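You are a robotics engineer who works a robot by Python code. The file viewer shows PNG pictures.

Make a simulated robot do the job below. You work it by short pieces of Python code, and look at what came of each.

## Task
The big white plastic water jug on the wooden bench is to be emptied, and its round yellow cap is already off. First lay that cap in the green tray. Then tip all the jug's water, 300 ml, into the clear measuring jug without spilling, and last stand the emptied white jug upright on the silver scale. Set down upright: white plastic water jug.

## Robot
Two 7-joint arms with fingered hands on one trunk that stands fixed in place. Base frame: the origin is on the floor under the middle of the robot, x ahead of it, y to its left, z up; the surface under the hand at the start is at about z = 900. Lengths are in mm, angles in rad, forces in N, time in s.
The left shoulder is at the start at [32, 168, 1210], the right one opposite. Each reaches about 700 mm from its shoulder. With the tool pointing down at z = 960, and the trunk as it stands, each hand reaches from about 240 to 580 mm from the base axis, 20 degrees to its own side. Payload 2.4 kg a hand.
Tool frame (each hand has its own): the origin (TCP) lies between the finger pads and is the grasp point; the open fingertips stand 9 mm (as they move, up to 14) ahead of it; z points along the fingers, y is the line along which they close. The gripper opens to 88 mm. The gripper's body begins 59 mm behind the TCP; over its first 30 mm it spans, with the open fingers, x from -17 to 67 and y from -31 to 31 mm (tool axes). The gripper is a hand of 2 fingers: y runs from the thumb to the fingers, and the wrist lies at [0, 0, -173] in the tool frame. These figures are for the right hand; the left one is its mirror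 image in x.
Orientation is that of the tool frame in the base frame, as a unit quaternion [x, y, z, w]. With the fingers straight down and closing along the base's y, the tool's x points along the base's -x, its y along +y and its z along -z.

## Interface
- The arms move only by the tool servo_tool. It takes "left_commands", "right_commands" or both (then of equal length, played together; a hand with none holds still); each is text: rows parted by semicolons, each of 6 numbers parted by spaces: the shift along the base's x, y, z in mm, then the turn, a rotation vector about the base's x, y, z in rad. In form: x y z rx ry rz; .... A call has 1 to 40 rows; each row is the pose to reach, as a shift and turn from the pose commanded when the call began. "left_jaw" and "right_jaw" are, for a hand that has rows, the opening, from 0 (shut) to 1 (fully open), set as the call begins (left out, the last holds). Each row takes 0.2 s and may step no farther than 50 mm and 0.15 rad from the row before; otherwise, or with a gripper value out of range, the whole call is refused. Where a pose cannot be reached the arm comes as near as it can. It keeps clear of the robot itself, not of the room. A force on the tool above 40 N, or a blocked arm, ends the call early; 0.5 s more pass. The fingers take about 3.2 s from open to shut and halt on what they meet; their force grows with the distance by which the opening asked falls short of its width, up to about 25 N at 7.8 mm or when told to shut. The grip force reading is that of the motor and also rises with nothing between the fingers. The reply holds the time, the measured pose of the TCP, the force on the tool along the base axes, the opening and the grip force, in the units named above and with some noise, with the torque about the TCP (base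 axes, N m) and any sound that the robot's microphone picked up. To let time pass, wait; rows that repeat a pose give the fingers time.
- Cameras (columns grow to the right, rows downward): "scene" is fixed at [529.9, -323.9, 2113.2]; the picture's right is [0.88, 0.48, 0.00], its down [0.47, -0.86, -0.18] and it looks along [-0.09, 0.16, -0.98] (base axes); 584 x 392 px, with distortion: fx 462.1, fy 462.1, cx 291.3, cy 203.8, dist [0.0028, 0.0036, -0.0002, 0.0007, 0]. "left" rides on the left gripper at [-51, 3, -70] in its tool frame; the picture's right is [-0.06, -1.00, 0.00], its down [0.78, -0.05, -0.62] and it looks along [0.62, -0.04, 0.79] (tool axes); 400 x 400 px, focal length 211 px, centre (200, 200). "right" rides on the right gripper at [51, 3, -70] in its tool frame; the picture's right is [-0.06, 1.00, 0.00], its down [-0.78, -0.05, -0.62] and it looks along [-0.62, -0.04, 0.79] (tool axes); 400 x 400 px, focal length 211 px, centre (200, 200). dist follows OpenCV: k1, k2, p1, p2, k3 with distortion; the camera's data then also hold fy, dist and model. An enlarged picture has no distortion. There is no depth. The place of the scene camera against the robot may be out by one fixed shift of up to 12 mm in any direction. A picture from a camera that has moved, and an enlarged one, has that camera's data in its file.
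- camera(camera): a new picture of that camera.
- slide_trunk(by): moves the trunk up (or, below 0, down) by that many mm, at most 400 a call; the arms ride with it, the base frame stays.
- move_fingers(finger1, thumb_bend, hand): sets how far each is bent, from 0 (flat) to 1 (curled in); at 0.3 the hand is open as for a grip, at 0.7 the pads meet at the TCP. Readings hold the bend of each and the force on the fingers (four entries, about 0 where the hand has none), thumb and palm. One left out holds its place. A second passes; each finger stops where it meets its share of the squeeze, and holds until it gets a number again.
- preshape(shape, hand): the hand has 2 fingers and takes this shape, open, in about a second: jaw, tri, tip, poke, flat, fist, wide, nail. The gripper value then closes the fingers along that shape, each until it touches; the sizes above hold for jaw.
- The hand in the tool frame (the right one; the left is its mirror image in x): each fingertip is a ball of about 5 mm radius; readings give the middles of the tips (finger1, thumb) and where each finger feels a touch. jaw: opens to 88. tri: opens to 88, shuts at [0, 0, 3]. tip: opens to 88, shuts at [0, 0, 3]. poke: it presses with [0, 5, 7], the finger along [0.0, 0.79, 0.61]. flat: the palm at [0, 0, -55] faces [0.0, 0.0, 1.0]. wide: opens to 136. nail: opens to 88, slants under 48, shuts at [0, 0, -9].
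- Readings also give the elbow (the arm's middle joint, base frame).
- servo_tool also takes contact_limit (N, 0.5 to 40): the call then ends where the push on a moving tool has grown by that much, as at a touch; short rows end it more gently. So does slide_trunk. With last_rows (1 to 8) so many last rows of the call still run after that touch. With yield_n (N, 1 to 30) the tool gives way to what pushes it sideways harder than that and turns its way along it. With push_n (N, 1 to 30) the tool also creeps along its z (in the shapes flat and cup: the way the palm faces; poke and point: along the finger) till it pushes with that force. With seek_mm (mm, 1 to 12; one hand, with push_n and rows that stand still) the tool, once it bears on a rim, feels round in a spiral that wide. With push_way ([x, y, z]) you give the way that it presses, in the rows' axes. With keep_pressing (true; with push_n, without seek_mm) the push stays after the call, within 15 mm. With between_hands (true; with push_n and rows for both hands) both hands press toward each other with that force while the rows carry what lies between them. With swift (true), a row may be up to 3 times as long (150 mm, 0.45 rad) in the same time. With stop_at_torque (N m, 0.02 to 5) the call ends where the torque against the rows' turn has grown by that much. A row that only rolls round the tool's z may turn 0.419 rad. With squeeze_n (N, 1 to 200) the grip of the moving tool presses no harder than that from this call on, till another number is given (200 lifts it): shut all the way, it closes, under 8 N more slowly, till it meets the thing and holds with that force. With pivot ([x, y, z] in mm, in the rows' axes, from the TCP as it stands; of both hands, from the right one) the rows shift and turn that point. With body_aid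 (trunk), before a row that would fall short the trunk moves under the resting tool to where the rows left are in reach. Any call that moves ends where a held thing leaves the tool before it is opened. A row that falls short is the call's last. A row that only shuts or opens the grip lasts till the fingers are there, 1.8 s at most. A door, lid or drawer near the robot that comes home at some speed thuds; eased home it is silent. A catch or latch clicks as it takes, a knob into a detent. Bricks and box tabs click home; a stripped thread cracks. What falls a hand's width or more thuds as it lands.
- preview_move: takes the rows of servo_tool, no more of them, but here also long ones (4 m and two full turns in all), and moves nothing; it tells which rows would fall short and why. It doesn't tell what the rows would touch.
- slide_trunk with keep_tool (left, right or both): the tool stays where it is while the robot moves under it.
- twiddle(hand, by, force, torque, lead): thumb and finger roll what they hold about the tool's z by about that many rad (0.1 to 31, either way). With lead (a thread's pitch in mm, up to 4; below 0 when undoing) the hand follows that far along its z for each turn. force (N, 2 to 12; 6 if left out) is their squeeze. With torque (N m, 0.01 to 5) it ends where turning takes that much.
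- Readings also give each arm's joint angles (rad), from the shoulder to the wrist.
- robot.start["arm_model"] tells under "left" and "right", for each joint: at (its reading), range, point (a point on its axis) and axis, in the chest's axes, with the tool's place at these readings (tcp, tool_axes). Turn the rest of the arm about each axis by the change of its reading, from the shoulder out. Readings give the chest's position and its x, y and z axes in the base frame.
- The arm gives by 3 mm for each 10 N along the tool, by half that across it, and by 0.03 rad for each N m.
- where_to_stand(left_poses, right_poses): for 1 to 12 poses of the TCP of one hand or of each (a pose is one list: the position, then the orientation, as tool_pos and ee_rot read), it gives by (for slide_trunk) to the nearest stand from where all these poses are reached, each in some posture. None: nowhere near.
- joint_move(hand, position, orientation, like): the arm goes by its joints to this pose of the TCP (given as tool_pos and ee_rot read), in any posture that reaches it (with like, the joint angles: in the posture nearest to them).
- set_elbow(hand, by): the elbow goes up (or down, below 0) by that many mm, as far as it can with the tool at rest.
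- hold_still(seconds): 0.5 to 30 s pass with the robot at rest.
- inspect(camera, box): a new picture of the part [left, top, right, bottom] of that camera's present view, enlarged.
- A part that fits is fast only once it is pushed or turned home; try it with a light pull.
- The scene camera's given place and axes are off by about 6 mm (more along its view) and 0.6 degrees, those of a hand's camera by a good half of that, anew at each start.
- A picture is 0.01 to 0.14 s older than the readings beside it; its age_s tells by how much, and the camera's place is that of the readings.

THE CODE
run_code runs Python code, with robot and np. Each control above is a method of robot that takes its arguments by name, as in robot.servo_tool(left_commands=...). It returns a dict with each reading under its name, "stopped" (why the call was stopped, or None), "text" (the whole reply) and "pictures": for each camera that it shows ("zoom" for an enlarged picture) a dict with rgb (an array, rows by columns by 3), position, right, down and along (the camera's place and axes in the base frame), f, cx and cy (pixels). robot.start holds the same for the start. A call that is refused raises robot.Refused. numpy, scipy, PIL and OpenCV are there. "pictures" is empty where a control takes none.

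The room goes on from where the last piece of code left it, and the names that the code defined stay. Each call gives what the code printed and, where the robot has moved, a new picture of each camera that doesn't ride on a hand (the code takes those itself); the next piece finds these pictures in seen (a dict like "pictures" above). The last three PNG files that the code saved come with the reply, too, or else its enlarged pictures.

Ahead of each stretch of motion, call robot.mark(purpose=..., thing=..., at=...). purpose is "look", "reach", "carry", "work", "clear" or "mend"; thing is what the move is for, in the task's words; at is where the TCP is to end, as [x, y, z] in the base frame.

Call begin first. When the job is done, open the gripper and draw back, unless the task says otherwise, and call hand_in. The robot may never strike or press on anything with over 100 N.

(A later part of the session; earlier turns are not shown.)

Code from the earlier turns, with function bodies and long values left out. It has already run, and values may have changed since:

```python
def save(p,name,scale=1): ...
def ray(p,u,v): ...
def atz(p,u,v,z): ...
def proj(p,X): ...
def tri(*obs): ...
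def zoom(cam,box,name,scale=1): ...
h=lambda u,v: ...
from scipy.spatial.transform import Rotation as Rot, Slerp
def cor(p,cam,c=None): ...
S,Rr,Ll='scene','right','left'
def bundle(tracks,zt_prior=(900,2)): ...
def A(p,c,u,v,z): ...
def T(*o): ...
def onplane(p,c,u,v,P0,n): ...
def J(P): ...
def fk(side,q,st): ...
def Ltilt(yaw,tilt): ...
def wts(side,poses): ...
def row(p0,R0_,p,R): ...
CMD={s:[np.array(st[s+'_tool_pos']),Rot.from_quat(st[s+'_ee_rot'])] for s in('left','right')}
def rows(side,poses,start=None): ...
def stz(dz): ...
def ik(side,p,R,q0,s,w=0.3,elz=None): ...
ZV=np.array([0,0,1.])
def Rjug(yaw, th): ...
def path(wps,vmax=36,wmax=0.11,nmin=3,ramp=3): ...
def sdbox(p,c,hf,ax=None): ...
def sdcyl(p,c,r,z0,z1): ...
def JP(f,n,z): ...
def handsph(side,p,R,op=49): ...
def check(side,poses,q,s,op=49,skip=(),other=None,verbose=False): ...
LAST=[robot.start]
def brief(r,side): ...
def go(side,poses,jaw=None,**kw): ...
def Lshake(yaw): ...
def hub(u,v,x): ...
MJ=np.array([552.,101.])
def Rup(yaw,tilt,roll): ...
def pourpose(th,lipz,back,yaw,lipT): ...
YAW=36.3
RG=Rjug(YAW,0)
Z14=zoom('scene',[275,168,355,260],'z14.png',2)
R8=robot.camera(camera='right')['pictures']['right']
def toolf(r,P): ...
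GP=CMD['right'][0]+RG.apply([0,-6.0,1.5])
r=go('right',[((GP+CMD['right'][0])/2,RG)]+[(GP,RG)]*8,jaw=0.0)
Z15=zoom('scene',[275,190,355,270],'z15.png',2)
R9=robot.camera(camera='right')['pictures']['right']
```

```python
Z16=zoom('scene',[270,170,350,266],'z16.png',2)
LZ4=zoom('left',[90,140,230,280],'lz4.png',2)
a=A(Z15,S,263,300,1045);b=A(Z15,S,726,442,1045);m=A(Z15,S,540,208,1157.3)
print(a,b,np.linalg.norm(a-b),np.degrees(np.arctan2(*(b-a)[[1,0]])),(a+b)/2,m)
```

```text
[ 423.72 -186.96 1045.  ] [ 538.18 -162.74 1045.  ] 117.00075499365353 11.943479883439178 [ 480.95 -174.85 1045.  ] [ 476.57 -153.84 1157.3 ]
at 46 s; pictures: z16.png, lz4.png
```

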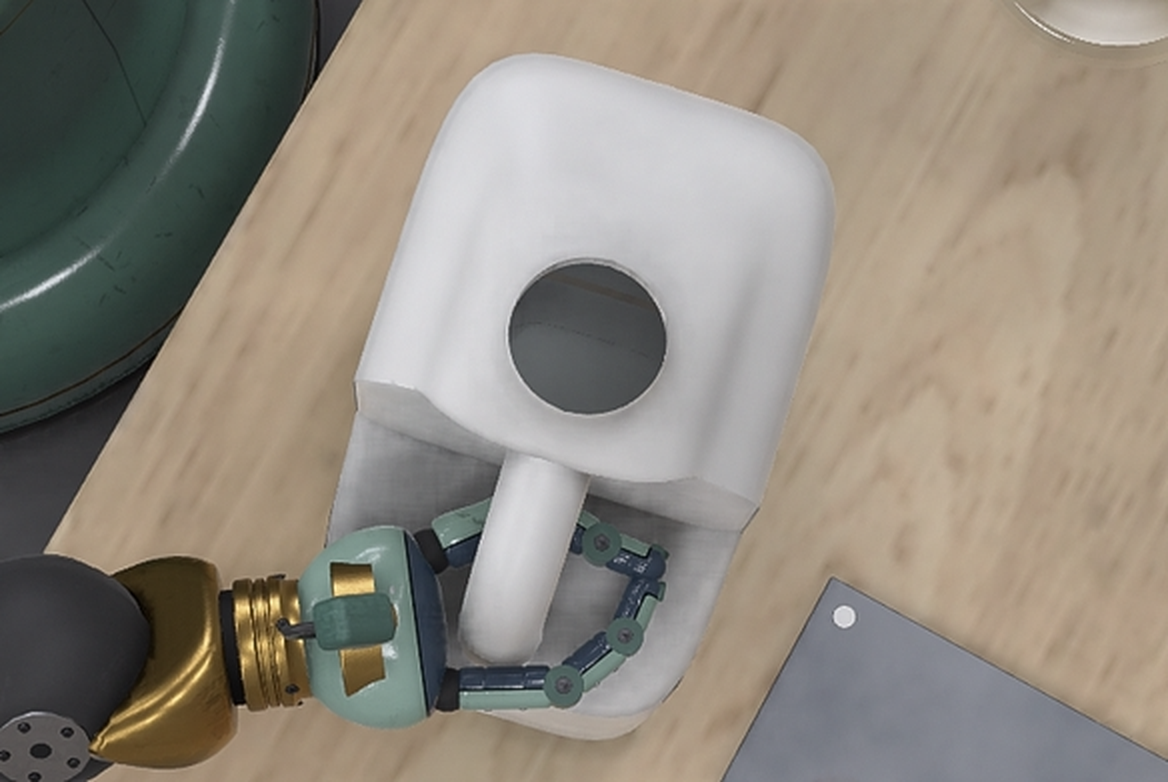

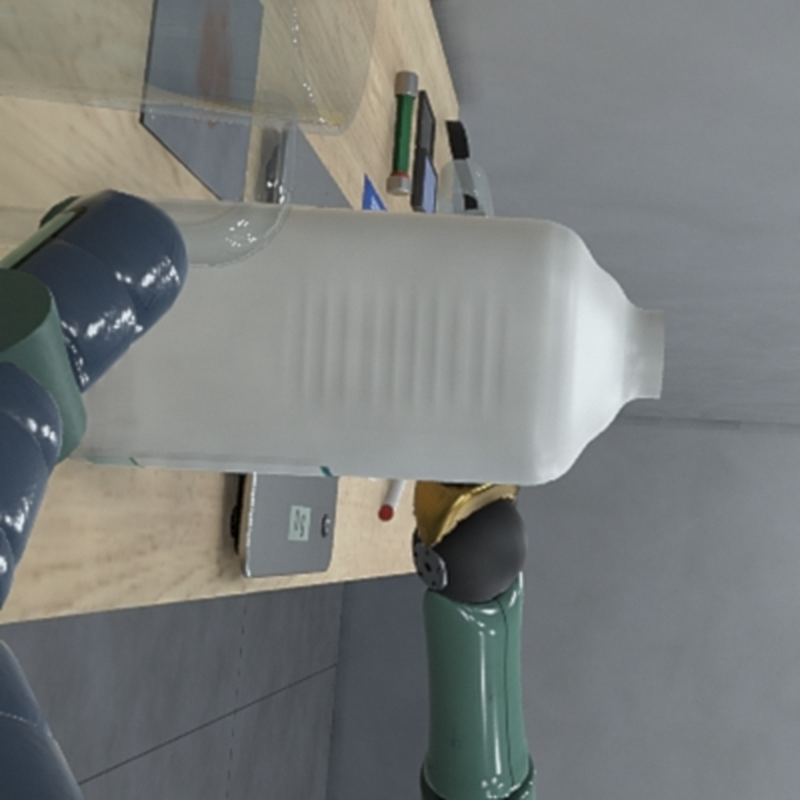

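```python
P0=np.array([481.0,-174.8,1044]); H0=101.9
F=np.array([np.cos(np.radians(H0)),np.sin(np.radians(H0)),0]); N=np.array([-F[1],F[0],0]); JAX=np.stack([F,N,ZV],1)
# jug frame: origin on the jug's axis at z=1060; x=front, y=N (robot side), z=up
def JR(h,th): return Rot.from_euler('z',h,degrees=True)*Rot.from_euler('x',th,degrees=True)
C0=JP(20.5,0,1060)
BAR=np.array([-69.0,0,0]); FRONT=np.array([84.0,0,-14]); LIP=np.array([0,-21,97.3])
RB=Rot.from_matrix(np.stack([[0,0,1],[0,-1,0],[1,0,0]],1))
LB=Rot.from_matrix(np.stack([[0,-1,0],[0,0,1],[-1,0,0]],1))
def rpose(C,Rj,phi=0,lag=0):
    R=Rj*Rot.from_euler('z',-phi,degrees=True)*RB*Rot.from_euler('z',-lag,degrees=True)
    return C+Rj.apply(BAR)-R.apply([0,-1,-43.2]),R
def lpose(C,Rj,phi=0,gap=0,flip=0):
    R=Rj*Rot.from_euler('z',phi,degrees=True)*LB*Rot.from_euler('z',flip,degrees=True)
    return C+Rj.apply(FRONT+[5+gap,0,0])-R.apply([0,0,3]),R
def Cpour(th,back,lz,h):
    Rj=JR(h,th); D=JR(h,0).apply([0,-1,0]); return np.r_[MJ,lz]-back*D-Rj.apply(LIP),Rj
HP=99
keys=[(C0,JR(H0,0),0),(C0+[-25,15,55],JR(HP,10),10),(np.array([410,-50,1135]),JR(HP,40),40)]+[(*Cpour(th,b,lz,HP),th) for th,b,lz in [(70,28,1140),(90,24,1103),(106,22,1085),(120,20,1073),(135,18,1070),(150,16,1070),(165,16,1070)]]
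sN=LAST[0]
for name,q0 in [('R j6>0 unwound',[1.3,1.0,-1.2,0.9,-0.3,1.6,-2.9]),('R j6<0',[1.0,0.9,-0.8,0.9,2.5,-1.6,0.2])]:
    q=np.array(q0); print(name)
    for C,Rj,th in keys:
        p,R=rpose(C,Rj,phi=20*np.cos(np.radians(th))); q,e,pts=ik('right',p,R,q,sN); print(th,p,q,round(e,1),pts[3])
for name,q0,fl in [('L thumb down',[1.5,0.6,-1.5,1.2,0,1.0,1.6],0),('L thumb up',[1.5,0.6,-1.5,1.2,0,1.0,-1.5],180)]:
    q=np.array(q0); print(name)
    for C,Rj,th in keys:
        p,R=lpose(C,Rj,phi=20*np.cos(np.radians(th)),flip=fl); q,e,pts=ik('left',p,R,q,sN); print(th,p,q,round(e,1),pts[3],pts[5])
```

```text
R j6>0 unwound
0 [ 498.08 -179.63 1060.  ] [ 1.25  0.88 -0.95  1.12 -0.4   1.3  -3.  ] 0.0 [ 223.88 -358.99 1036.26]
10 [ 471.33 -165.66 1112.31] [ 1.35  1.02 -0.99  1.41 -0.42  1.12 -2.65] 0.0 [ 201.14 -383.96 1062.5 ]
40 [ 423.68  -75.78 1127.04] [ 1.54  0.99 -1.19  1.7  -0.48  0.94 -1.97] 0.0 [ 212.73 -377.99 1088.38]
70 [ 433.12   55.62 1120.69] [ 1.63  0.59 -1.36  1.52 -0.38  0.82 -1.56] 0.0 [ 282.91 -294.3  1095.47]
90 [ 436.23   56.54 1123.  ] [ 1.59  0.57 -1.36  1.47 -0.22  0.85 -1.36] 0.0 [ 285.86 -288.06 1086.23]
106 [ 448.52   58.38 1135.04] [ 1.59  0.54 -1.37  1.41 -0.1   0.84 -1.18] 0.0 [ 288.84 -281.86 1085.23]
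120 [ 466.72   60.88 1145.48] [ 1.6   0.51 -1.39  1.36 -0.    0.8  -1.  ] 0.0 [ 292.14 -274.98 1088.38]
135 [ 491.83   64.27 1160.43] [ 1.66  0.48 -1.44  1.28  0.08  0.74 -0.78] 0.0 [ 296.51 -265.02 1100.99]
150 [ 520.59   68.22 1170.72] [ 1.74  0.42 -1.52  1.16  0.14  0.72 -0.52] 0.0 [ 301.22 -249.78 1119.02]
165 [ 548.46   72.19 1172.87] [ 1.82  0.33 -1.63  0.98  0.17  0.75 -0.24] 0.0 [ 305.51 -227.39 1136.96]
R j6<0
0 [ 498.08 -179.63 1060.  ] [ 1.13  0.81 -0.69  1.12  2.55 -1.35  0.24] 0.0 [ 226.44 -348.65 1015.91]
10 [ 471.33 -165.66 1112.31] [ 1.2   0.95 -0.73  1.41  2.54 -1.17  0.61] 0.0 [ 206.44 -374.7  1039.05]
40 [ 423.68  -75.78 1127.04] [ 1.37  0.94 -0.94  1.7   2.49 -1.    1.3 ] 0.0 [ 218.35 -370.41 1062.29]
70 [ 433.12   55.62 1120.69] [ 1.49  0.56 -1.16  1.52  2.54 -0.88  1.74] 0.0 [ 284.72 -287.08 1068.15]
90 [ 436.23   56.54 1123.  ] [ 1.46  0.53 -1.16  1.47  2.69 -0.89  1.93] 0.0 [ 286.47 -281.   1059.64]
106 [ 448.52   58.38 1135.04] [ 1.46  0.51 -1.17  1.42  2.81 -0.86  2.12] 0.0 [ 289.16 -275.12 1059.57]
120 [ 466.72   60.88 1145.48] [ 1.47  0.48 -1.17  1.36  2.86 -0.81  2.32] 0.0 [ 292.48 -267.97 1061.16]
135 [ 491.83   64.27 1160.43] [ 1.51  0.44 -1.17  1.28  2.86 -0.76  2.59] 0.0 [ 297.69 -257.27 1069.16]
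150 [ 520.59   68.22 1170.72] [ 1.58  0.39 -1.21  1.16  2.86 -0.73  2.86] 0.0 [ 303.63 -243.53 1085.96]
165 [ 548.46   72.19 1172.87] [ 1.61  0.27 -1.22  0.91  2.86 -0.82  3.  ] 20.1 [ 311.31 -212.15 1094.04]
L thumb down
0 [ 456.84  -65.11 1046.  ] [ 1.43  0.66 -1.48  1.95 -0.12 -0.27  1.49] 0.0 [ 268.46  313.42 1046.12] [ 365.36   81.79 1045.9 ]
10 [ 434.02  -49.58 1101.39] [ 1.76  0.75 -1.63  2.06  0.2  -0.23  1.61] 0.0 [ 258.55  335.41 1117.05] [ 351.76  102.33 1111.42]
40 [ 386.14   39.26 1124.78] [ 2.41  1.04 -2.22  2.19  0.33  0.2   2.18] 0.0 [ 169.95  392.31 1191.13] [ 325.35  198.61 1154.07]
70 [ 399.44  169.96 1122.  ] [ 2.54  1.23 -2.48  1.8   0.19  0.93  2.72] 0.0 [ 129.02  419.25 1166.02] [ 365.49  338.55 1141.28]
90 [ 403.97  170.7  1124.  ] [ 2.47  1.19 -2.49  1.75  0.37  1.02  2.91] 0.0 [ 140.43  414.88 1166.58] [ 376.78  341.6  1123.94]
106 [ 415.85  172.57 1135.59] [ 2.46  1.12 -2.57  1.72  0.59  1.06  3.  ] 7.3 [ 152.18  407.07 1175.83] [ 385.69  339.4  1113.06]
120 [ 432.77  175.22 1146.39] [ 2.41  1.09 -2.57  1.74  0.82  1.03  3.  ] 28.6 [ 162.05  402.61 1174.86] [ 387.94  326.39 1096.05]
135 [ 456.27  178.89 1163.03] [ 2.42  1.08 -2.57  1.83  1.1   0.88  3.  ] 51.6 [ 162.55  401.09 1178.62] [ 379.48  304.84 1096.66]
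150 [ 484.06  183.25 1176.44] [ 2.5   1.06 -2.57  1.91  1.41  0.67  3.  ] 70.5 [ 158.39  399.29 1189.17] [ 369.06  284.23 1115.51]
165 [ 512.47  187.71 1182.69] [ 1.53  1.05 -1.1   1.42  2.79 -0.77  1.72] 0.0 [ 199.6   392.51 1089.34] [ 432.28  340.37 1167.98]
L thumb up
0 [ 456.84  -65.11 1046.  ] [ 1.43  0.66 -1.48  1.95 -0.14 -0.27 -1.63] 0.0 [ 268.7   313.51 1047.4 ] [ 365.31   81.76 1046.01]
10 [ 434.02  -49.58 1101.39] [ 1.77  0.75 -1.64  2.06  0.18 -0.23 -1.51] 0.0 [ 258.5   335.34 1118.21] [ 351.73  102.31 1111.54]
40 [ 386.14   39.26 1124.78] [ 2.4   1.04 -2.21  2.19  0.32  0.2  -0.95] 0.0 [ 170.05  392.48 1190.61] [ 325.38  198.6  1154.19]
70 [ 399.44  169.96 1122.  ] [ 2.53  1.23 -2.47  1.8   0.18  0.93 -0.42] 0.0 [ 129.07  419.52 1164.95] [ 365.57  338.55 1141.38]
90 [ 403.97  170.7  1124.  ] [ 2.46  1.19 -2.48  1.75  0.36  1.02 -0.23] 0.0 [ 140.43  415.18 1165.5 ] [ 376.88  341.61 1124.  ]
106 [ 415.85  172.57 1135.59] [ 2.43  1.16 -2.48  1.71  0.5   1.04 -0.04] 0.0 [ 147.97  411.32 1168.11] [ 384.36  341.97 1119.6 ]
120 [ 432.77  175.22 1146.39] [ 2.42  1.12 -2.49  1.68  0.62  1.02  0.14] 0.0 [ 154.62  407.04 1172.39] [ 391.26  341.18 1120.34]
135 [ 456.27  178.89 1163.03] [ 2.44  1.07 -2.51  1.63  0.73  0.97  0.38] 0.0 [ 161.79  399.98 1182.82] [ 400.47  339.94 1133.1 ]
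150 [ 484.06  183.25 1176.44] [ 2.47  0.99 -2.55  1.55  0.8   0.93  0.65] 0.0 [ 172.35  388.   1197.84] [ 414.13  339.42 1150.63]
165 [ 512.47  187.71 1182.69] [ 2.46  0.9  -2.57  1.42  0.8   0.91  0.97] 0.0 [ 186.84  372.62 1209.81] [ 432.28  340.34 1167.8 ]
at 46 s; pictures: none, as the robot has not moved
```

```python
r=LAST[0]
GZ=1063; C0=JP(20.5,0,GZ); BAR=np.array([-69.0,0,0]); FRONT=np.array([84.0,0,1041-GZ]); LIP=np.array([0.5,-21,1157.3-GZ])
barW=C0+JR(H0,0).apply(BAR); print('bar in tool',toolf(r,barW))
qn=np.array(r['right_joint angles']); pm,Rm,pts=fk('right',qn,r)
q2=qn.copy(); q2[5]-=0.1; ax=(Rot.from_matrix(fk('right',q2,r)[1])*Rot.from_matrix(Rm).inv()).as_rotvec()/0.1; print(ax)
Rc=CMD['right'][1]
def around(R,bz=-32,by=-1): return barW-R.apply([0,by,bz]),R
def Rhp(yaw,down): return Rot.from_euler('z',yaw,degrees=True)*Rot.from_euler('y',down,degrees=True)*RB
w1=around(Rot.from_rotvec(ax*0.13)*Rc)
keys=[(C0,JR(H0,0),0),(C0+[-25,15,55],JR(HP,10),10),(np.array([410,-50,1135]),JR(HP,40),40)]+[(*Cpour(th,b,lz,HP),th) for th,b,lz in [(70,28,1140),(90,24,1103),(106,22,1085),(120,20,1073),(135,18,1070),(150,16,1070),(160,16,1070)]]
seqR=[rpose(C,Rj,phi=20*np.cos(np.radians(th))) for C,Rj,th in keys]
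sw=path([tuple(CMD['right']),w1],wmax=0.04,ramp=1)+path([w1,around(Rhp(38,11)),around(Rhp(55,12),-33),around(Rhp(H0-20,0),-42)],wmax=0.09,ramp=1)
print(len(sw))
q=qn
for p,R in sw+seqR:
    q,e,pts=ik('right',p+(pm-CMD['right'][0]),R*Rc.inv()*Rot.from_matrix(Rm),q,r,w=2); print(p,q,round(e,1),pts[3])
print(robot.preview_move(right_commands=rows('right',sw+seqR))['text'])
seqL=[lpose(C,Rj,phi=20*np.cos(np.radians(th)),flip=180) for C,Rj,th in keys]
print(robot.preview_move(left_commands=rows('left',seqL))['text'])
```

```text
bar in tool [  3.11   4.43 -42.52]
[-0.43  0.61 -0.67]
17
[ 522.21 -195.13 1060.59] [ 1.37  1.23 -1.35  1.83  0.73  0.05  2.28] 0.0 [ 156.2  -411.35 1071.57]
[ 521.22 -198.38 1060.57] [ 1.39  1.24 -1.35  1.85  0.74  0.01  2.29] 0.0 [ 153.64 -412.76 1073.98]
[ 520.24 -201.63 1060.54] [ 1.41  1.25 -1.36  1.86  0.74 -0.03  2.29] 0.0 [ 151.25 -414.05 1076.51]
[ 519.25 -204.88 1060.52] [ 1.43  1.26 -1.38  1.88  0.75 -0.07  2.29] 0.0 [ 149.02 -415.22 1079.08]
[ 518.76 -206.5  1060.51] [ 1.44  1.27 -1.38  1.89  0.76 -0.09  2.29] 0.0 [ 147.97 -415.76 1080.35]
[ 518.24 -205.9  1059.35] [ 1.72  1.27 -1.7   1.87  0.87 -0.04  2.25] 0.1 [ 149.63 -415.74 1101.52]
[ 516.97 -204.42 1057.29] [ 1.43  1.26 -1.31  1.83  1.8  -0.24  1.28] 0.3 [ 151.13 -414.41 1080.26]
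[ 515.21 -202.32 1056.61] [ 1.31  1.23 -1.14  1.78  2.07 -0.36  0.96] 0.1 [ 154.68 -411.79 1069.41]
[ 513.46 -200.21 1056.32] [ 1.24  1.2  -1.04  1.71  2.22 -0.49  0.77] 0.0 [ 159.79 -408.35 1061.64]
[ 511.65 -198.   1056.17] [ 1.21  1.16 -0.98  1.64  2.32 -0.61  0.64] 0.0 [ 166.38 -404.14 1055.99]
[ 509.65 -195.55 1056.17] [ 1.2   1.12 -0.95  1.57  2.39 -0.74  0.55] 0.0 [ 174.16 -399.12 1051.56]
[ 507.55 -192.95 1056.62] [ 1.2   1.08 -0.92  1.49  2.45 -0.85  0.47] 0.0 [ 182.52 -393.28 1047.09]
[ 505.41 -190.28 1057.52] [ 1.19  1.03 -0.89  1.42  2.5  -0.96  0.39] 0.0 [ 191.13 -386.66 1042.46]
[ 503.26 -187.59 1058.79] [ 1.19  0.99 -0.87  1.34  2.55 -1.07  0.33] 0.0 [ 199.87 -379.32 1037.89]
[ 501.12 -184.9  1060.33] [ 1.19  0.94 -0.85  1.27  2.59 -1.16  0.27] 0.0 [ 208.7  -371.26 1033.57]
[ 498.98 -182.18 1062.07] [ 1.19  0.89 -0.83  1.19  2.64 -1.26  0.22] 0.0 [ 217.59 -362.47 1029.67]
[ 497.91 -180.82 1063.  ] [ 1.19  0.86 -0.82  1.15  2.65 -1.31  0.2 ] 0.0 [ 222.07 -357.79 1027.92]
[ 498.08 -179.63 1063.  ] [ 1.19  0.86 -0.82  1.15  2.65 -1.3   0.2 ] 0.0 [ 222.29 -357.52 1027.76]
[ 471.33 -165.66 1115.31] [ 1.28  1.   -0.86  1.43  2.64 -1.13  0.56] 0.0 [ 201.69 -381.85 1053.43]
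[ 423.68  -75.78 1127.04] [ 1.46  0.98 -1.07  1.72  2.59 -0.95  1.24] 0.0 [ 213.81 -376.28 1077.27]
[ 435.98   55.56 1121.71] [ 1.57  0.58 -1.27  1.53  2.66 -0.83  1.66] 0.0 [ 284.18 -291.17 1084.77]
[ 439.27   56.52 1123.  ] [ 1.54  0.55 -1.27  1.47  2.81 -0.86  1.86] 0.0 [ 286.52 -285.08 1075.3 ]
[ 451.45   58.34 1134.21] [ 1.5   0.52 -1.22  1.42  2.86 -0.84  2.09] 0.0 [ 289.35 -277.07 1066.86]
[ 469.36   60.8  1143.98] [ 1.48  0.48 -1.17  1.37  2.86 -0.8   2.32] 0.0 [ 292.54 -268.15 1062.03]
[ 494.     64.11 1158.31] [ 1.51  0.44 -1.17  1.29  2.86 -0.74  2.59] 0.0 [ 297.52 -257.95 1069.79]
[ 522.15   67.96 1168.12] [ 1.58  0.39 -1.22  1.18  2.86 -0.71  2.87] 0.0 [ 303.21 -244.97 1086.36]
[ 540.29   70.51 1170.23] [ 1.62  0.34 -1.24  1.05  2.86 -0.74  3.  ] 7.1 [ 307.45 -230.58 1094.5 ]
every row is in reach
right fingertips at the last pose, as now bent (base frame): [[540.0, 71.0, 1170.0], [549.0, 72.0, 1173.0]]
every row is in reach
left fingertips at the last pose, as now bent (base frame): [[490.0, 181.0, 1223.0], [516.0, 185.0, 1150.0]]
at 46 s; pictures: scene
```

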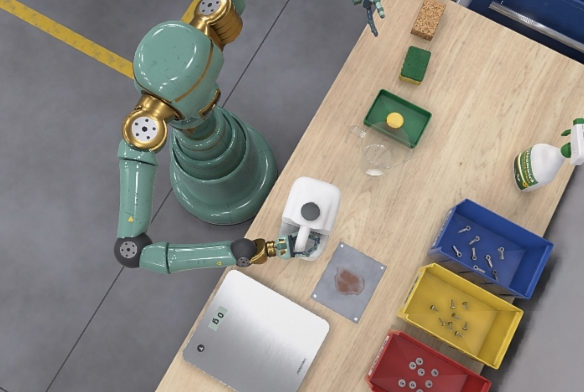

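```python
robot.mark(purpose='mend',thing='white plastic water jug',at=[float(x) for x in seqR[0][0]])
w2=around(Rhp(56,7),-42)
sw=path([tuple(CMD['right']),w1],wmax=0.04,ramp=1)+path([w1,around(Rhp(38,11)),w2],wmax=0.07,ramp=2)
rest=path([w2,seqR[0]],wmax=0.09,ramp=1)
pv=robot.preview_move(right_commands=rows('right',sw+rest+seqR[1:])); print(len(sw),pv['text'])
if 'every row is in reach' in pv['text']:
    r=go('right',sw)
    Z17=zoom('scene',[270,170,360,280],'z17.png',2)
    R10=robot.camera(camera='right')['pictures']['right']; save(R10,'r10.png',2)
```

```text
15 every row is in reach
right fingertips at the last pose, as now bent (base frame): [[540.0, 71.0, 1170.0], [549.0, 72.0, 1173.0]]
stop None t 49.9 chest [27.4, -0.0, 1100.7]
{'tool_pos': [515.0, -188.5, 1058.7], 'ee_rot': [0.66, 0.353, 0.586, -0.311], 'contact_force': [0.9, 0.4, -0.2], 'torque': [-0.02, 0.01, 0.03], 'gripper_width': 0.0, 'grasp_force': 2.7, 'shape': 'jaw', 'bend': [0.72, 0.69], 'finger forces': [0.0, 0.1, 0.1, 0.0, 0.0, 0.0], 'fingertips': [[-0.3, 2.7, 2.3], [0.4, -6.5, 3.4]], 'joint angles': [2.215, 1.035, -2.429, 1.573, 0.59, 0.642, 2.683], 'elbow': [183.2, -392.7, 1161.8]}
right joints allow a turn about the tool's z of [0.349, -6.283]
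err [-0.14 -0.24  0.82] [-0.02 -0.21  0.12]
at 50 s; pictures: scene, z17.png, r10.png
```

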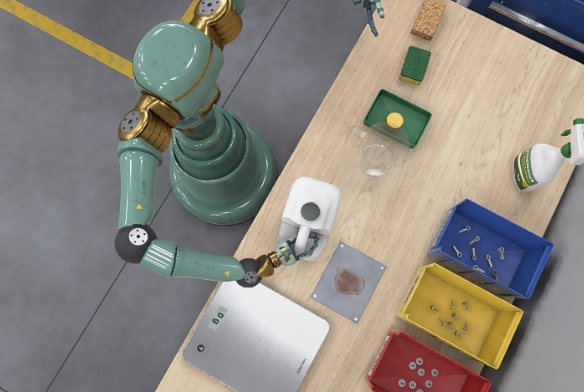

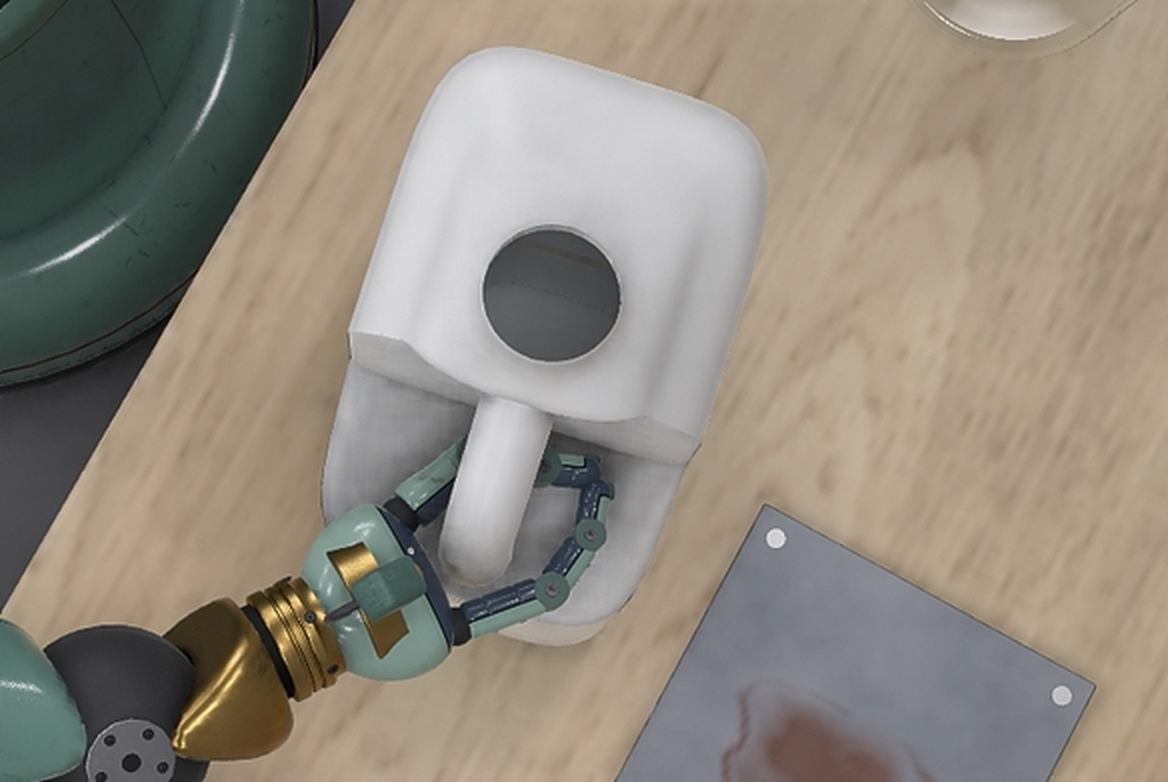

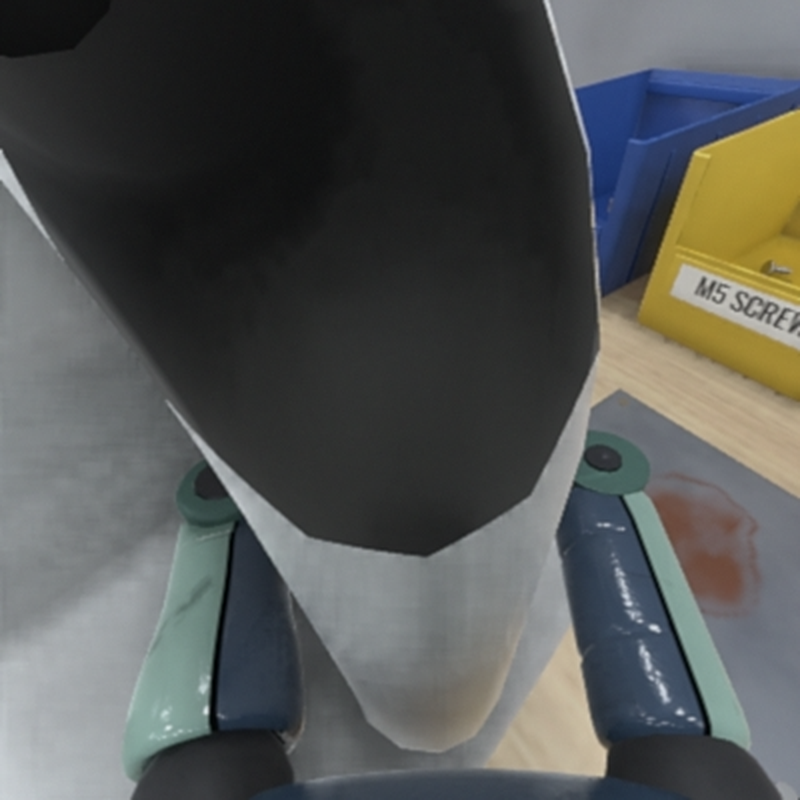

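```python
pv=robot.preview_move(right_commands=rows('right',rest+seqR[1:])); print(pv['text'])
fine=path(seqR,vmax=45,wmax=0.14,ramp=0); print(len(rest),len(fine))
pv=robot.preview_move(right_commands=rows('right',rest+fine)); print(pv['text'])
```

```text
right hand would fall short: row 9, 10, 11, 12, 13, 14, 15, 16 (row 9: joint 3, 7 at its end (1 is at the shoulder); short by 94.0 mm and 0.489 rad; another posture of the arm reaches the last pose; with body_aid the robot looks for a place from which the rows are in reach)
right fingertips at the last pose, as now bent (base frame): [[539.0, 74.0, 1170.0], [546.0, 72.0, 1172.0]]
7 21
right hand would fall short: row 9, 10, 11, 12, 13, 14, 15, 16, 17, 18, 19, 20, 21, 22, 23, 24, 25, 26, 27, 28 (row 9: joint 3, 7 at its end (1 is at the shoulder); short by 6.0 mm and 0.035 rad; another posture of the arm reaches the last pose; with body_aid the robot looks for a place from which the rows are in reach)
right fingertips at the last pose, as now bent (base frame): [[539.0, 74.0, 1170.0], [546.0, 72.0, 1172.0]]
at 50 s; pictures: scene
```

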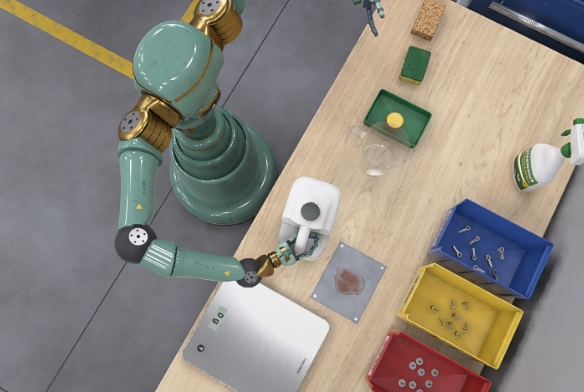

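```python
LEAD=20
def phi(th): return 20*np.cos(np.radians(th))
seqR=[rpose(C,Rj,phi=phi(th),lag=-LEAD) for C,Rj,th in keys]
seqL=[lpose(C,Rj,phi=phi(th),flip=180) for C,Rj,th in keys]
Ro=Rhp(60,0)
out=[around(Rhp(56+k*0.5,7-k),-42+2*k,-1) for k in range(1,7)]
out+=[(around(Ro,b,-1)[0]+[0,0,dz],Ro) for b,dz in [(-22,0),(-6,0),(18,2),(42,8),(58,12)]]
po=out[-1][0]
tot=np.radians(360-LEAD); k=np.arange(17); v=np.minimum(1,np.minimum(k+1,17-k)/3); an=np.cumsum(v)/v.sum()*tot; print(np.diff(an).max())
roll=[(po,Ro*Rot.from_euler('z',-a)) for a in an]
RL=Rot.from_euler('z',LEAD,degrees=True)
inn=path([roll[-1],around(Rhp(60,0)*RL,15,-1),around(Rhp(60,0)*RL,-42.5,-1)],vmax=18,ramp=2)
print(len(out),len(roll),len(inn))
pv=robot.preview_move(right_commands=rows('right',out[-3:]+roll+inn[2::3]+seqR)); print(pv['text'])
q=check('right',out+roll+inn,r['right_joint angles'],r,op=25,skip=('mj','sponges','traywall')); print(q)
for p,R in seqR:
    q,e,pts=ik('right',p,R,q,r); print(q,round(e,1),pts[3])
LPRE=lpose(C0,JR(H0,0),phi=20,gap=14,flip=180)
lp=path([tuple(CMD['left']),(np.array([372,110,1105]),Lshake(-55)),(LPRE[0]+[-32,50,10],LPRE[1]),LPRE],vmax=27,ramp=3); print(len(lp))
ql=check('left',lp,r['left_joint angles'],r); print(ql)
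print(robot.preview_move(left_commands=rows('left',lp+seqL))['text'])
```

```text
0.3956079637853822
11 17 8
right hand would fall short: row 12, 13, 14, 15, 16, 17, 18, 19, 20, 24, 25, 26, 27, 28, 29, 30, 31, 32 (row 12: joint 3, 7 at its end (1 is at the shoulder); short by 1.0 mm and 3.037 rad; another posture of the arm reaches the last pose; with body_aid the robot looks for a place from which the rows are in reach)
right fingertips at the last pose, as now bent (base frame): [[539.0, 74.0, 1171.0], [547.0, 72.0, 1171.0]]
{'jug': (-8.4, 35, 1), 'table': (105.4, 19, 8), 'scale': (86.0, 19, 8), 'bins': (213.4, 0, 0)}
[ 1.61  1.12 -1.62  1.49  0.12  0.69 -2.96]
[ 1.63  0.94 -1.65  1.13  0.06  1.25 -2.91] 0.0 [ 224.72 -369.3  1089.86]
[ 1.82  1.07 -1.7   1.41 -0.01  1.06 -2.58] 0.0 [ 195.3  -391.53 1119.2 ]
[ 2.04  1.   -1.88  1.7  -0.01  0.86 -1.98] 0.0 [ 202.8  -380.36 1153.83]
[ 1.97  0.57 -1.87  1.51  0.22  0.8  -1.63] 0.0 [ 277.11 -290.44 1163.3 ]
[ 1.92  0.54 -1.88  1.45  0.36  0.88 -1.41] 0.0 [ 283.07 -283.71 1153.06]
[ 1.91  0.52 -1.88  1.4   0.48  0.9  -1.21] 0.0 [ 286.79 -277.28 1149.84]
[ 1.9   0.48 -1.89  1.34  0.58  0.89 -1.02] 0.0 [ 290.04 -269.8  1149.9 ]
[ 1.93  0.44 -1.92  1.26  0.68  0.85 -0.78] 0.0 [ 292.88 -258.38 1157.38]
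[ 1.98  0.37 -1.99  1.15  0.73  0.83 -0.5 ] 0.0 [ 296.01 -240.69 1168.09]
[ 2.    0.31 -2.05  1.04  0.75  0.83 -0.28] 0.0 [ 298.17 -225.34 1174.58]
19
{'jug': (13.5, 18, 0), 'mj': (1.0, 15, 8), 'table': (84.4, 18, 2), 'scale': (286.1, 18, 0), 'bins': (279.5, 18, 8), 'sponges': (147.4, 0, 0), 'traywall': (136.7, 18, 19)}
[ 1.45  0.71 -1.53  1.98 -0.29 -0.25 -1.46]
every row is in reach
left fingertips at the last pose, as now bent (base frame): [[490.0, 181.0, 1223.0], [516.0, 185.0, 1150.0]]
at 50 s; pictures: scene
```

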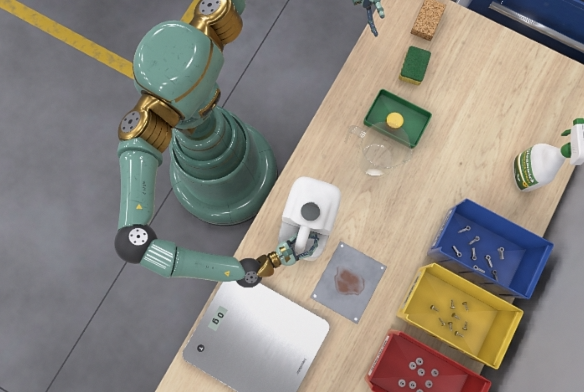

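```python
Ro=Rhp(56,0)
out=[around(Rhp(56,d),b,-1) for d,b in [(5,-37),(2,-31),(0,-28),(0,-26),(0,-24),(0,-22),(0,-18),(0,-6),(0,16)]]
out+=[(around(Ro,b,-1)[0]+[0,0,dz],Ro) for b,dz in [(40,6),(56,12),(62,14)]]
po=out[-1][0]
roll=[(po,Ro*Rot.from_euler('z',-a)) for a in an]
check('right',out[2:],r['right_joint angles'],r,op=21,skip=('mj','sponges','traywall'))
check('right',roll,r['right_joint angles'],r,op=30,skip=('mj','sponges','traywall'))
lp=path([tuple(CMD['left']),(np.array([365,110,1110]),Lshake(-54)),(np.array([400,-15,1068]),LPRE[1]),LPRE],vmax=31.5,ramp=3); print(len(lp))
ql=check('left',lp,r['left_joint angles'],r); print(ql)
print(robot.preview_move(left_commands=rows('left',lp+seqL))['text'])
r=go('right',out,jaw=0.36)
def rollrows(R,an): 
    z=R.apply([0,0,1]); return '; '.join('0 0 0 %.5f %.5f %.5f'%tuple(-a*z) for a in an)
print(robot.preview_move(right_commands=rollrows(Ro,an))['text'])
```

```text
{'jug': (4.6, 0, 1), 'table': (126.4, 0, 12), 'scale': (107.0, 0, 12), 'bins': (223.8, 0, 0)}
{'jug': (18.8, 3, 1), 'table': (107.4, 8, 8), 'scale': (88.0, 8, 8), 'bins': (268.1, 16, 0)}
17
{'jug': (13.5, 16, 0), 'mj': (21.6, 13, 8), 'table': (84.4, 16, 2), 'scale': (286.1, 16, 0), 'bins': (279.5, 16, 8), 'sponges': (147.8, 0, 0), 'traywall': (138.8, 16, 19)}
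[ 1.6   0.71 -1.71  1.98 -0.61 -0.3  -1.07]
every row is in reach
left fingertips at the last pose, as now bent (base frame): [[490.0, 181.0, 1223.0], [516.0, 185.0, 1150.0]]
stop None t 52.7 chest [27.1, -0.2, 1100.2]
{'tool_pos': [457.4, -274.4, 1078.1], 'ee_rot': [0.624, 0.333, 0.624, -0.333], 'contact_force': [-0.1, 0.7, -0.3], 'torque': [0.0, 0.0, 0.02], 'gripper_width': 33.2, 'grasp_force': 0.0, 'shape': 'jaw', 'bend': [0.55, 0.54], 'finger forces': [0.1, 0.1, 0.1, 0.1, 0.1, 0.0], 'fingertips': [[-0.1, 22.0, 2.3], [-0.3, -22.5, 3.2]], 'joint angles': [2.253, 1.395, -2.323, 1.602, 0.258, 0.834, 2.899], 'elbow': [111.6, -428.2, 1121.9]}
right joints allow a turn about the tool's z of [0.175, -6.109]
err [ 0.24 -0.18  1.1 ] [0.   0.   0.17]
every row is in reach
right fingertips at the last pose, as now bent (base frame): [[475.0, -283.0, 1070.0], [442.0, -260.0, 1084.0]]
at 53 s; pictures: scene
```

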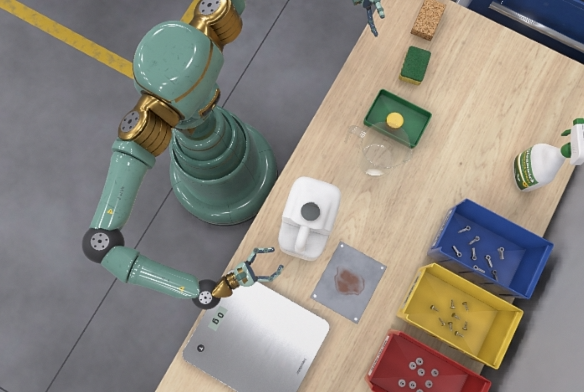

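```python
robot.mark(purpose='reach',thing='white plastic water jug',at=[float(x) for x in seqL[0][0]])
r=robot.servo_tool(right_commands=rollrows(Ro,an),left_commands=rows('left',lp),left_jaw=1.0); LAST[0]=r
brief(r,'right'); brief(r,'left')
if r['stopped'] is None:
    CMD['right']=list(roll[-1]); CMD['left']=list(lp[-1])
def errs(r):
    for s in('left','right'): print(s,'err',np.array(r[s+'_tool_pos'])-CMD[s][0],np.degrees((Rot.from_quat(r[s+'_ee_rot'])*CMD[s][1].inv()).as_rotvec()))
errs(r)
Z18=zoom('scene',[270,170,350,266],'z18.png',2)
R11=robot.camera(camera='right')['pictures']['right']; save(R11,'r11.png',2)
L7=robot.camera(camera='left')['pictures']['left']; save(L7,'l7.png',2)
```

```text
stop None t 57.2 chest [27.8, -1.8, 1100.1]
{'tool_pos': [456.6, -275.9, 1077.5], 'ee_rot': [0.672, 0.218, 0.556, -0.437], 'contact_force': [-0.3, 0.4, 0.2], 'torque': [0.01, 0.03, -0.01], 'gripper_width': 33.2, 'grasp_force': 0.1, 'shape': 'jaw', 'bend': [0.55, 0.54], 'finger forces': [0.0, 0.0, 0.0, 0.0, 0.1, 0.1], 'fingertips': [[-0.1, 22.0, 2.3], [-0.3, -22.5, 3.2]], 'joint angles': [1.566, 1.443, -1.531, 1.609, 0.045, 0.815, -2.876], 'elbow': [105.5, -432.4, 1095.1]}
left joints allow a turn about the tool's z of [2.793, -6.283]
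right joints allow a turn about the tool's z of [6.109, -0.175]
stop None t 57.2 chest [27.8, -1.8, 1100.1]
{'tool_pos': [454.9, -49.9, 1040.3], 'ee_rot': [-0.195, 0.681, -0.678, 0.193], 'contact_force': [-0.5, 0.4, -0.4], 'torque': [0.0, -0.01, 0.01], 'gripper_width': 87.8, 'grasp_force': 0.1, 'shape': 'jaw', 'bend': [0.3, 0.27], 'finger forces': [0.0, 0.0, 0.0, 0.1, 0.0, 0.0], 'fingertips': [[0.0, 49.1, 3.0], [0.6, -51.1, 3.3]], 'joint angles': [1.923, 0.639, -2.094, 1.997, -0.906, -0.497, -0.564], 'elbow': [271.1, 308.7, 1143.9]}
left joints allow a turn about the tool's z of [2.793, -6.283]
right joints allow a turn about the tool's z of [6.109, -0.175]
left err [ 0.95  1.51 -0.7 ] [ 0.19  0.22 -0.03]
right err [-0.56 -1.68  0.5 ] [0.16 0.13 0.14]
at 57 s; pictures: scene, z18.png, r11.png, l7.png
```

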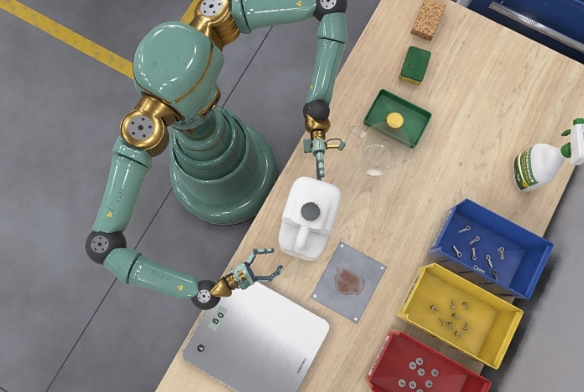

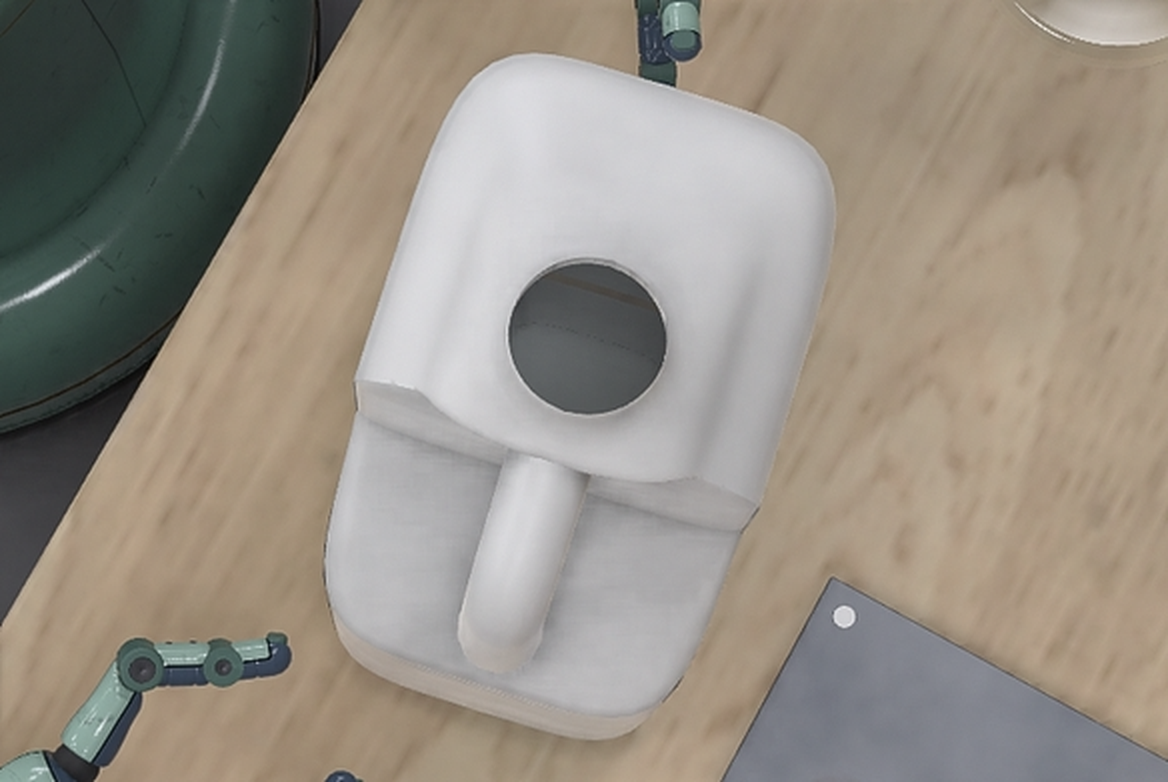

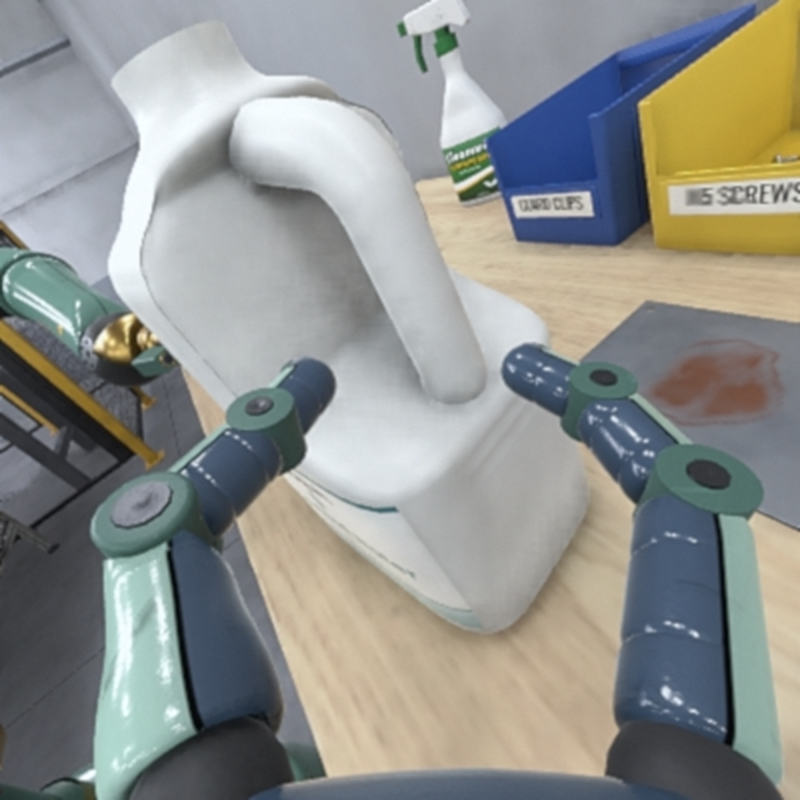

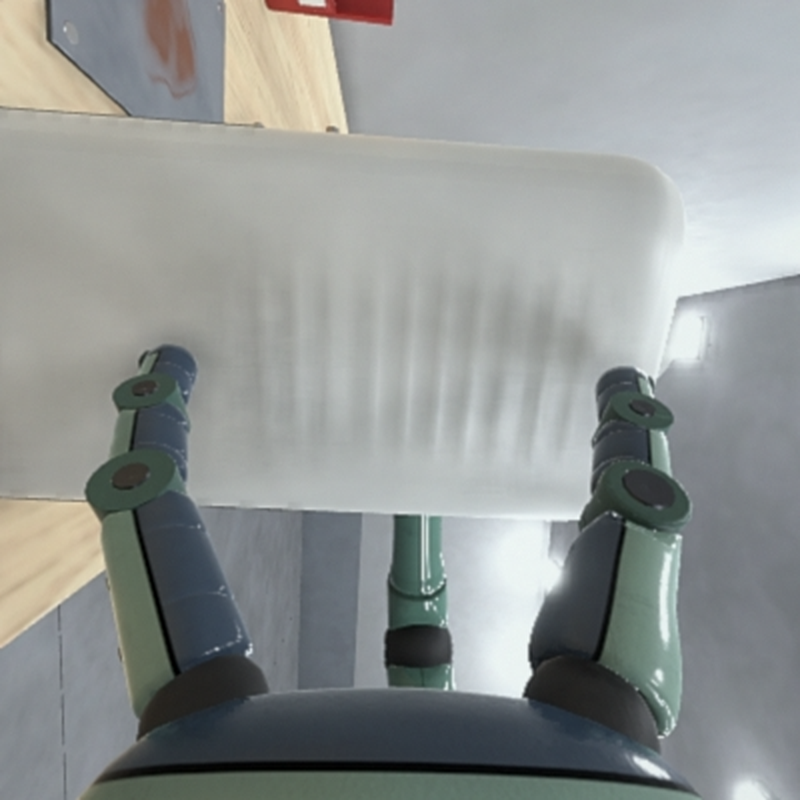

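```python
for s in('left','right'): CMD[s][0]=CMD[s][0]+0.6*(np.array(r[s+'_tool_pos'])-CMD[s][0])
FRONT=np.array([84.0,0,1036-GZ])
seqL=[lpose(C,Rj,phi=phi(th),flip=180) for C,Rj,th in keys]
Ri=Rhp(56,0)*RL
inn=path([tuple(CMD['right']),around(Ri,22,0),around(Ri,-25,0)],vmax=18,ramp=2)
inn2=[around(Ri,b,-1) for b in (-26.5,-28,-30,-32.5,-35.5,-38.5,-41,-42.5)]
swing=path([inn2[-1],around(Rhp(69,0)*RL,-42.5),seqR[0]],wmax=0.09,ramp=1)
pv=robot.preview_move(right_commands=rows('right',inn+inn2[1::2]+swing+seqR[1:])); print(pv['text'])
if 'every row is in reach' in pv['text']:
    robot.mark(purpose='reach',thing='white plastic water jug',at=[float(x) for x in seqR[0][0]])
    r=go('right',inn)
    if r['stopped'] is None:
        r=go('right',inn2,jaw=0.1)
    Z19=zoom('scene',[270,170,360,280],'z19.png',2)
    R12=robot.camera(camera='right')['pictures']['right']; save(R12,'r12.png',2)
```

```text
right hand would fall short: row 24 (row 24: the arm would meet the other arm; short by 14.0 mm and 0.262 rad; another posture of the arm reaches the last pose; with body_aid the robot looks for a place from which the rows are in reach)
right fingertips at the last pose, as now bent (base frame): [[520.0, 77.0, 1171.0], [563.0, 71.0, 1170.0]]
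at 57 s; pictures: scene
```

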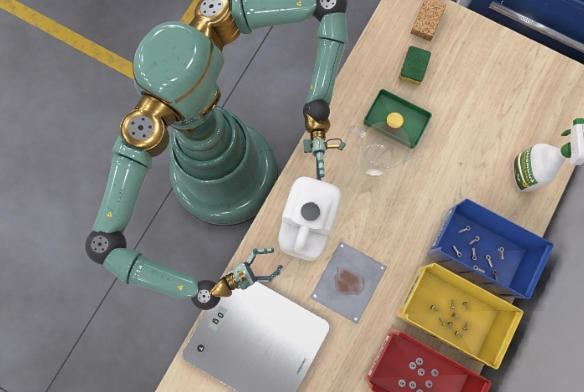

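```python
pre=inn+inn2[1::2]+swing
pv=robot.preview_move(right_commands=rows('right',pre+seqR[1:]),left_commands=rows('left',[seqL[0]]*len(pre)+seqL[1:])); print(pv['text'])
if 'every row is in reach' in pv['text']:
    robot.mark(purpose='reach',thing='white plastic water jug',at=[float(x) for x in seqR[0][0]])
    r=go('right',inn)
    if r['stopped'] is None:
        r=go('right',inn2,jaw=0.1)
    Z19=zoom('scene',[270,170,360,280],'z19.png',2)
    R12=robot.camera(camera='right')['pictures']['right']; save(R12,'r12.png',2)
```

```text
every row is in reach
left fingertips at the last pose, as now bent (base frame): [[484.0, 180.0, 1238.0], [518.0, 185.0, 1144.0]]
right fingertips at the last pose, as now bent (base frame): [[520.0, 77.0, 1171.0], [563.0, 71.0, 1170.0]]
stop None t 59.8 chest [28.1, -1.5, 1100.5]
{'tool_pos': [505.8, -202.7, 1062.9], 'ee_rot': [0.672, 0.218, 0.556, -0.437], 'contact_force': [0.2, -0.5, 0.7], 'torque': [0.02, 0.0, 0.0], 'gripper_width': 33.2, 'grasp_force': 0.0, 'shape': 'jaw', 'bend': [0.55, 0.54], 'finger forces': [0.0, 0.0, 0.0, 0.0, 0.0, 0.1], 'fingertips': [[-0.1, 22.0, 2.3], [-0.3, -22.5, 3.2]], 'joint angles': [1.504, 1.213, -1.48, 1.593, 0.037, 0.604, -2.906], 'elbow': [162.0, -412.2, 1080.9]}
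right joints allow a turn about the tool's z of [6.283, -0.873]
err [ 0.82 -1.17 -0.1 ] [0.16 0.13 0.14]
stop None t 61.8 chest [28.1, -1.5, 1100.4]
{'tool_pos': [517.0, -187.2, 1062.2], 'ee_rot': [0.672, 0.218, 0.556, -0.438], 'contact_force': [0.4, 0.3, 0.0], 'torque': [-0.04, 0.0, 0.0], 'gripper_width': 8.4, 'grasp_force': 0.2, 'shape': 'jaw', 'bend': [0.67, 0.66], 'finger forces': [0.0, 0.1, 0.0, 0.0, 0.2, 0.0], 'fingertips': [[1.0, 9.0, 3.3], [-0.4, -10.0, 3.0]], 'touch': [None, [-2.9, -11.1, 10.1]], 'joint angles': [1.36, 1.147, -1.279, 1.574, -0.134, 0.572, -2.779], 'elbow': [173.5, -403.6, 1065.7]}
right joints allow a turn about the tool's z of [6.283, -0.873]
err [ 1.45  0.35 -0.46] [0.23 0.15 0.2 ]
at 62 s; pictures: scene, z19.png, r12.png
```

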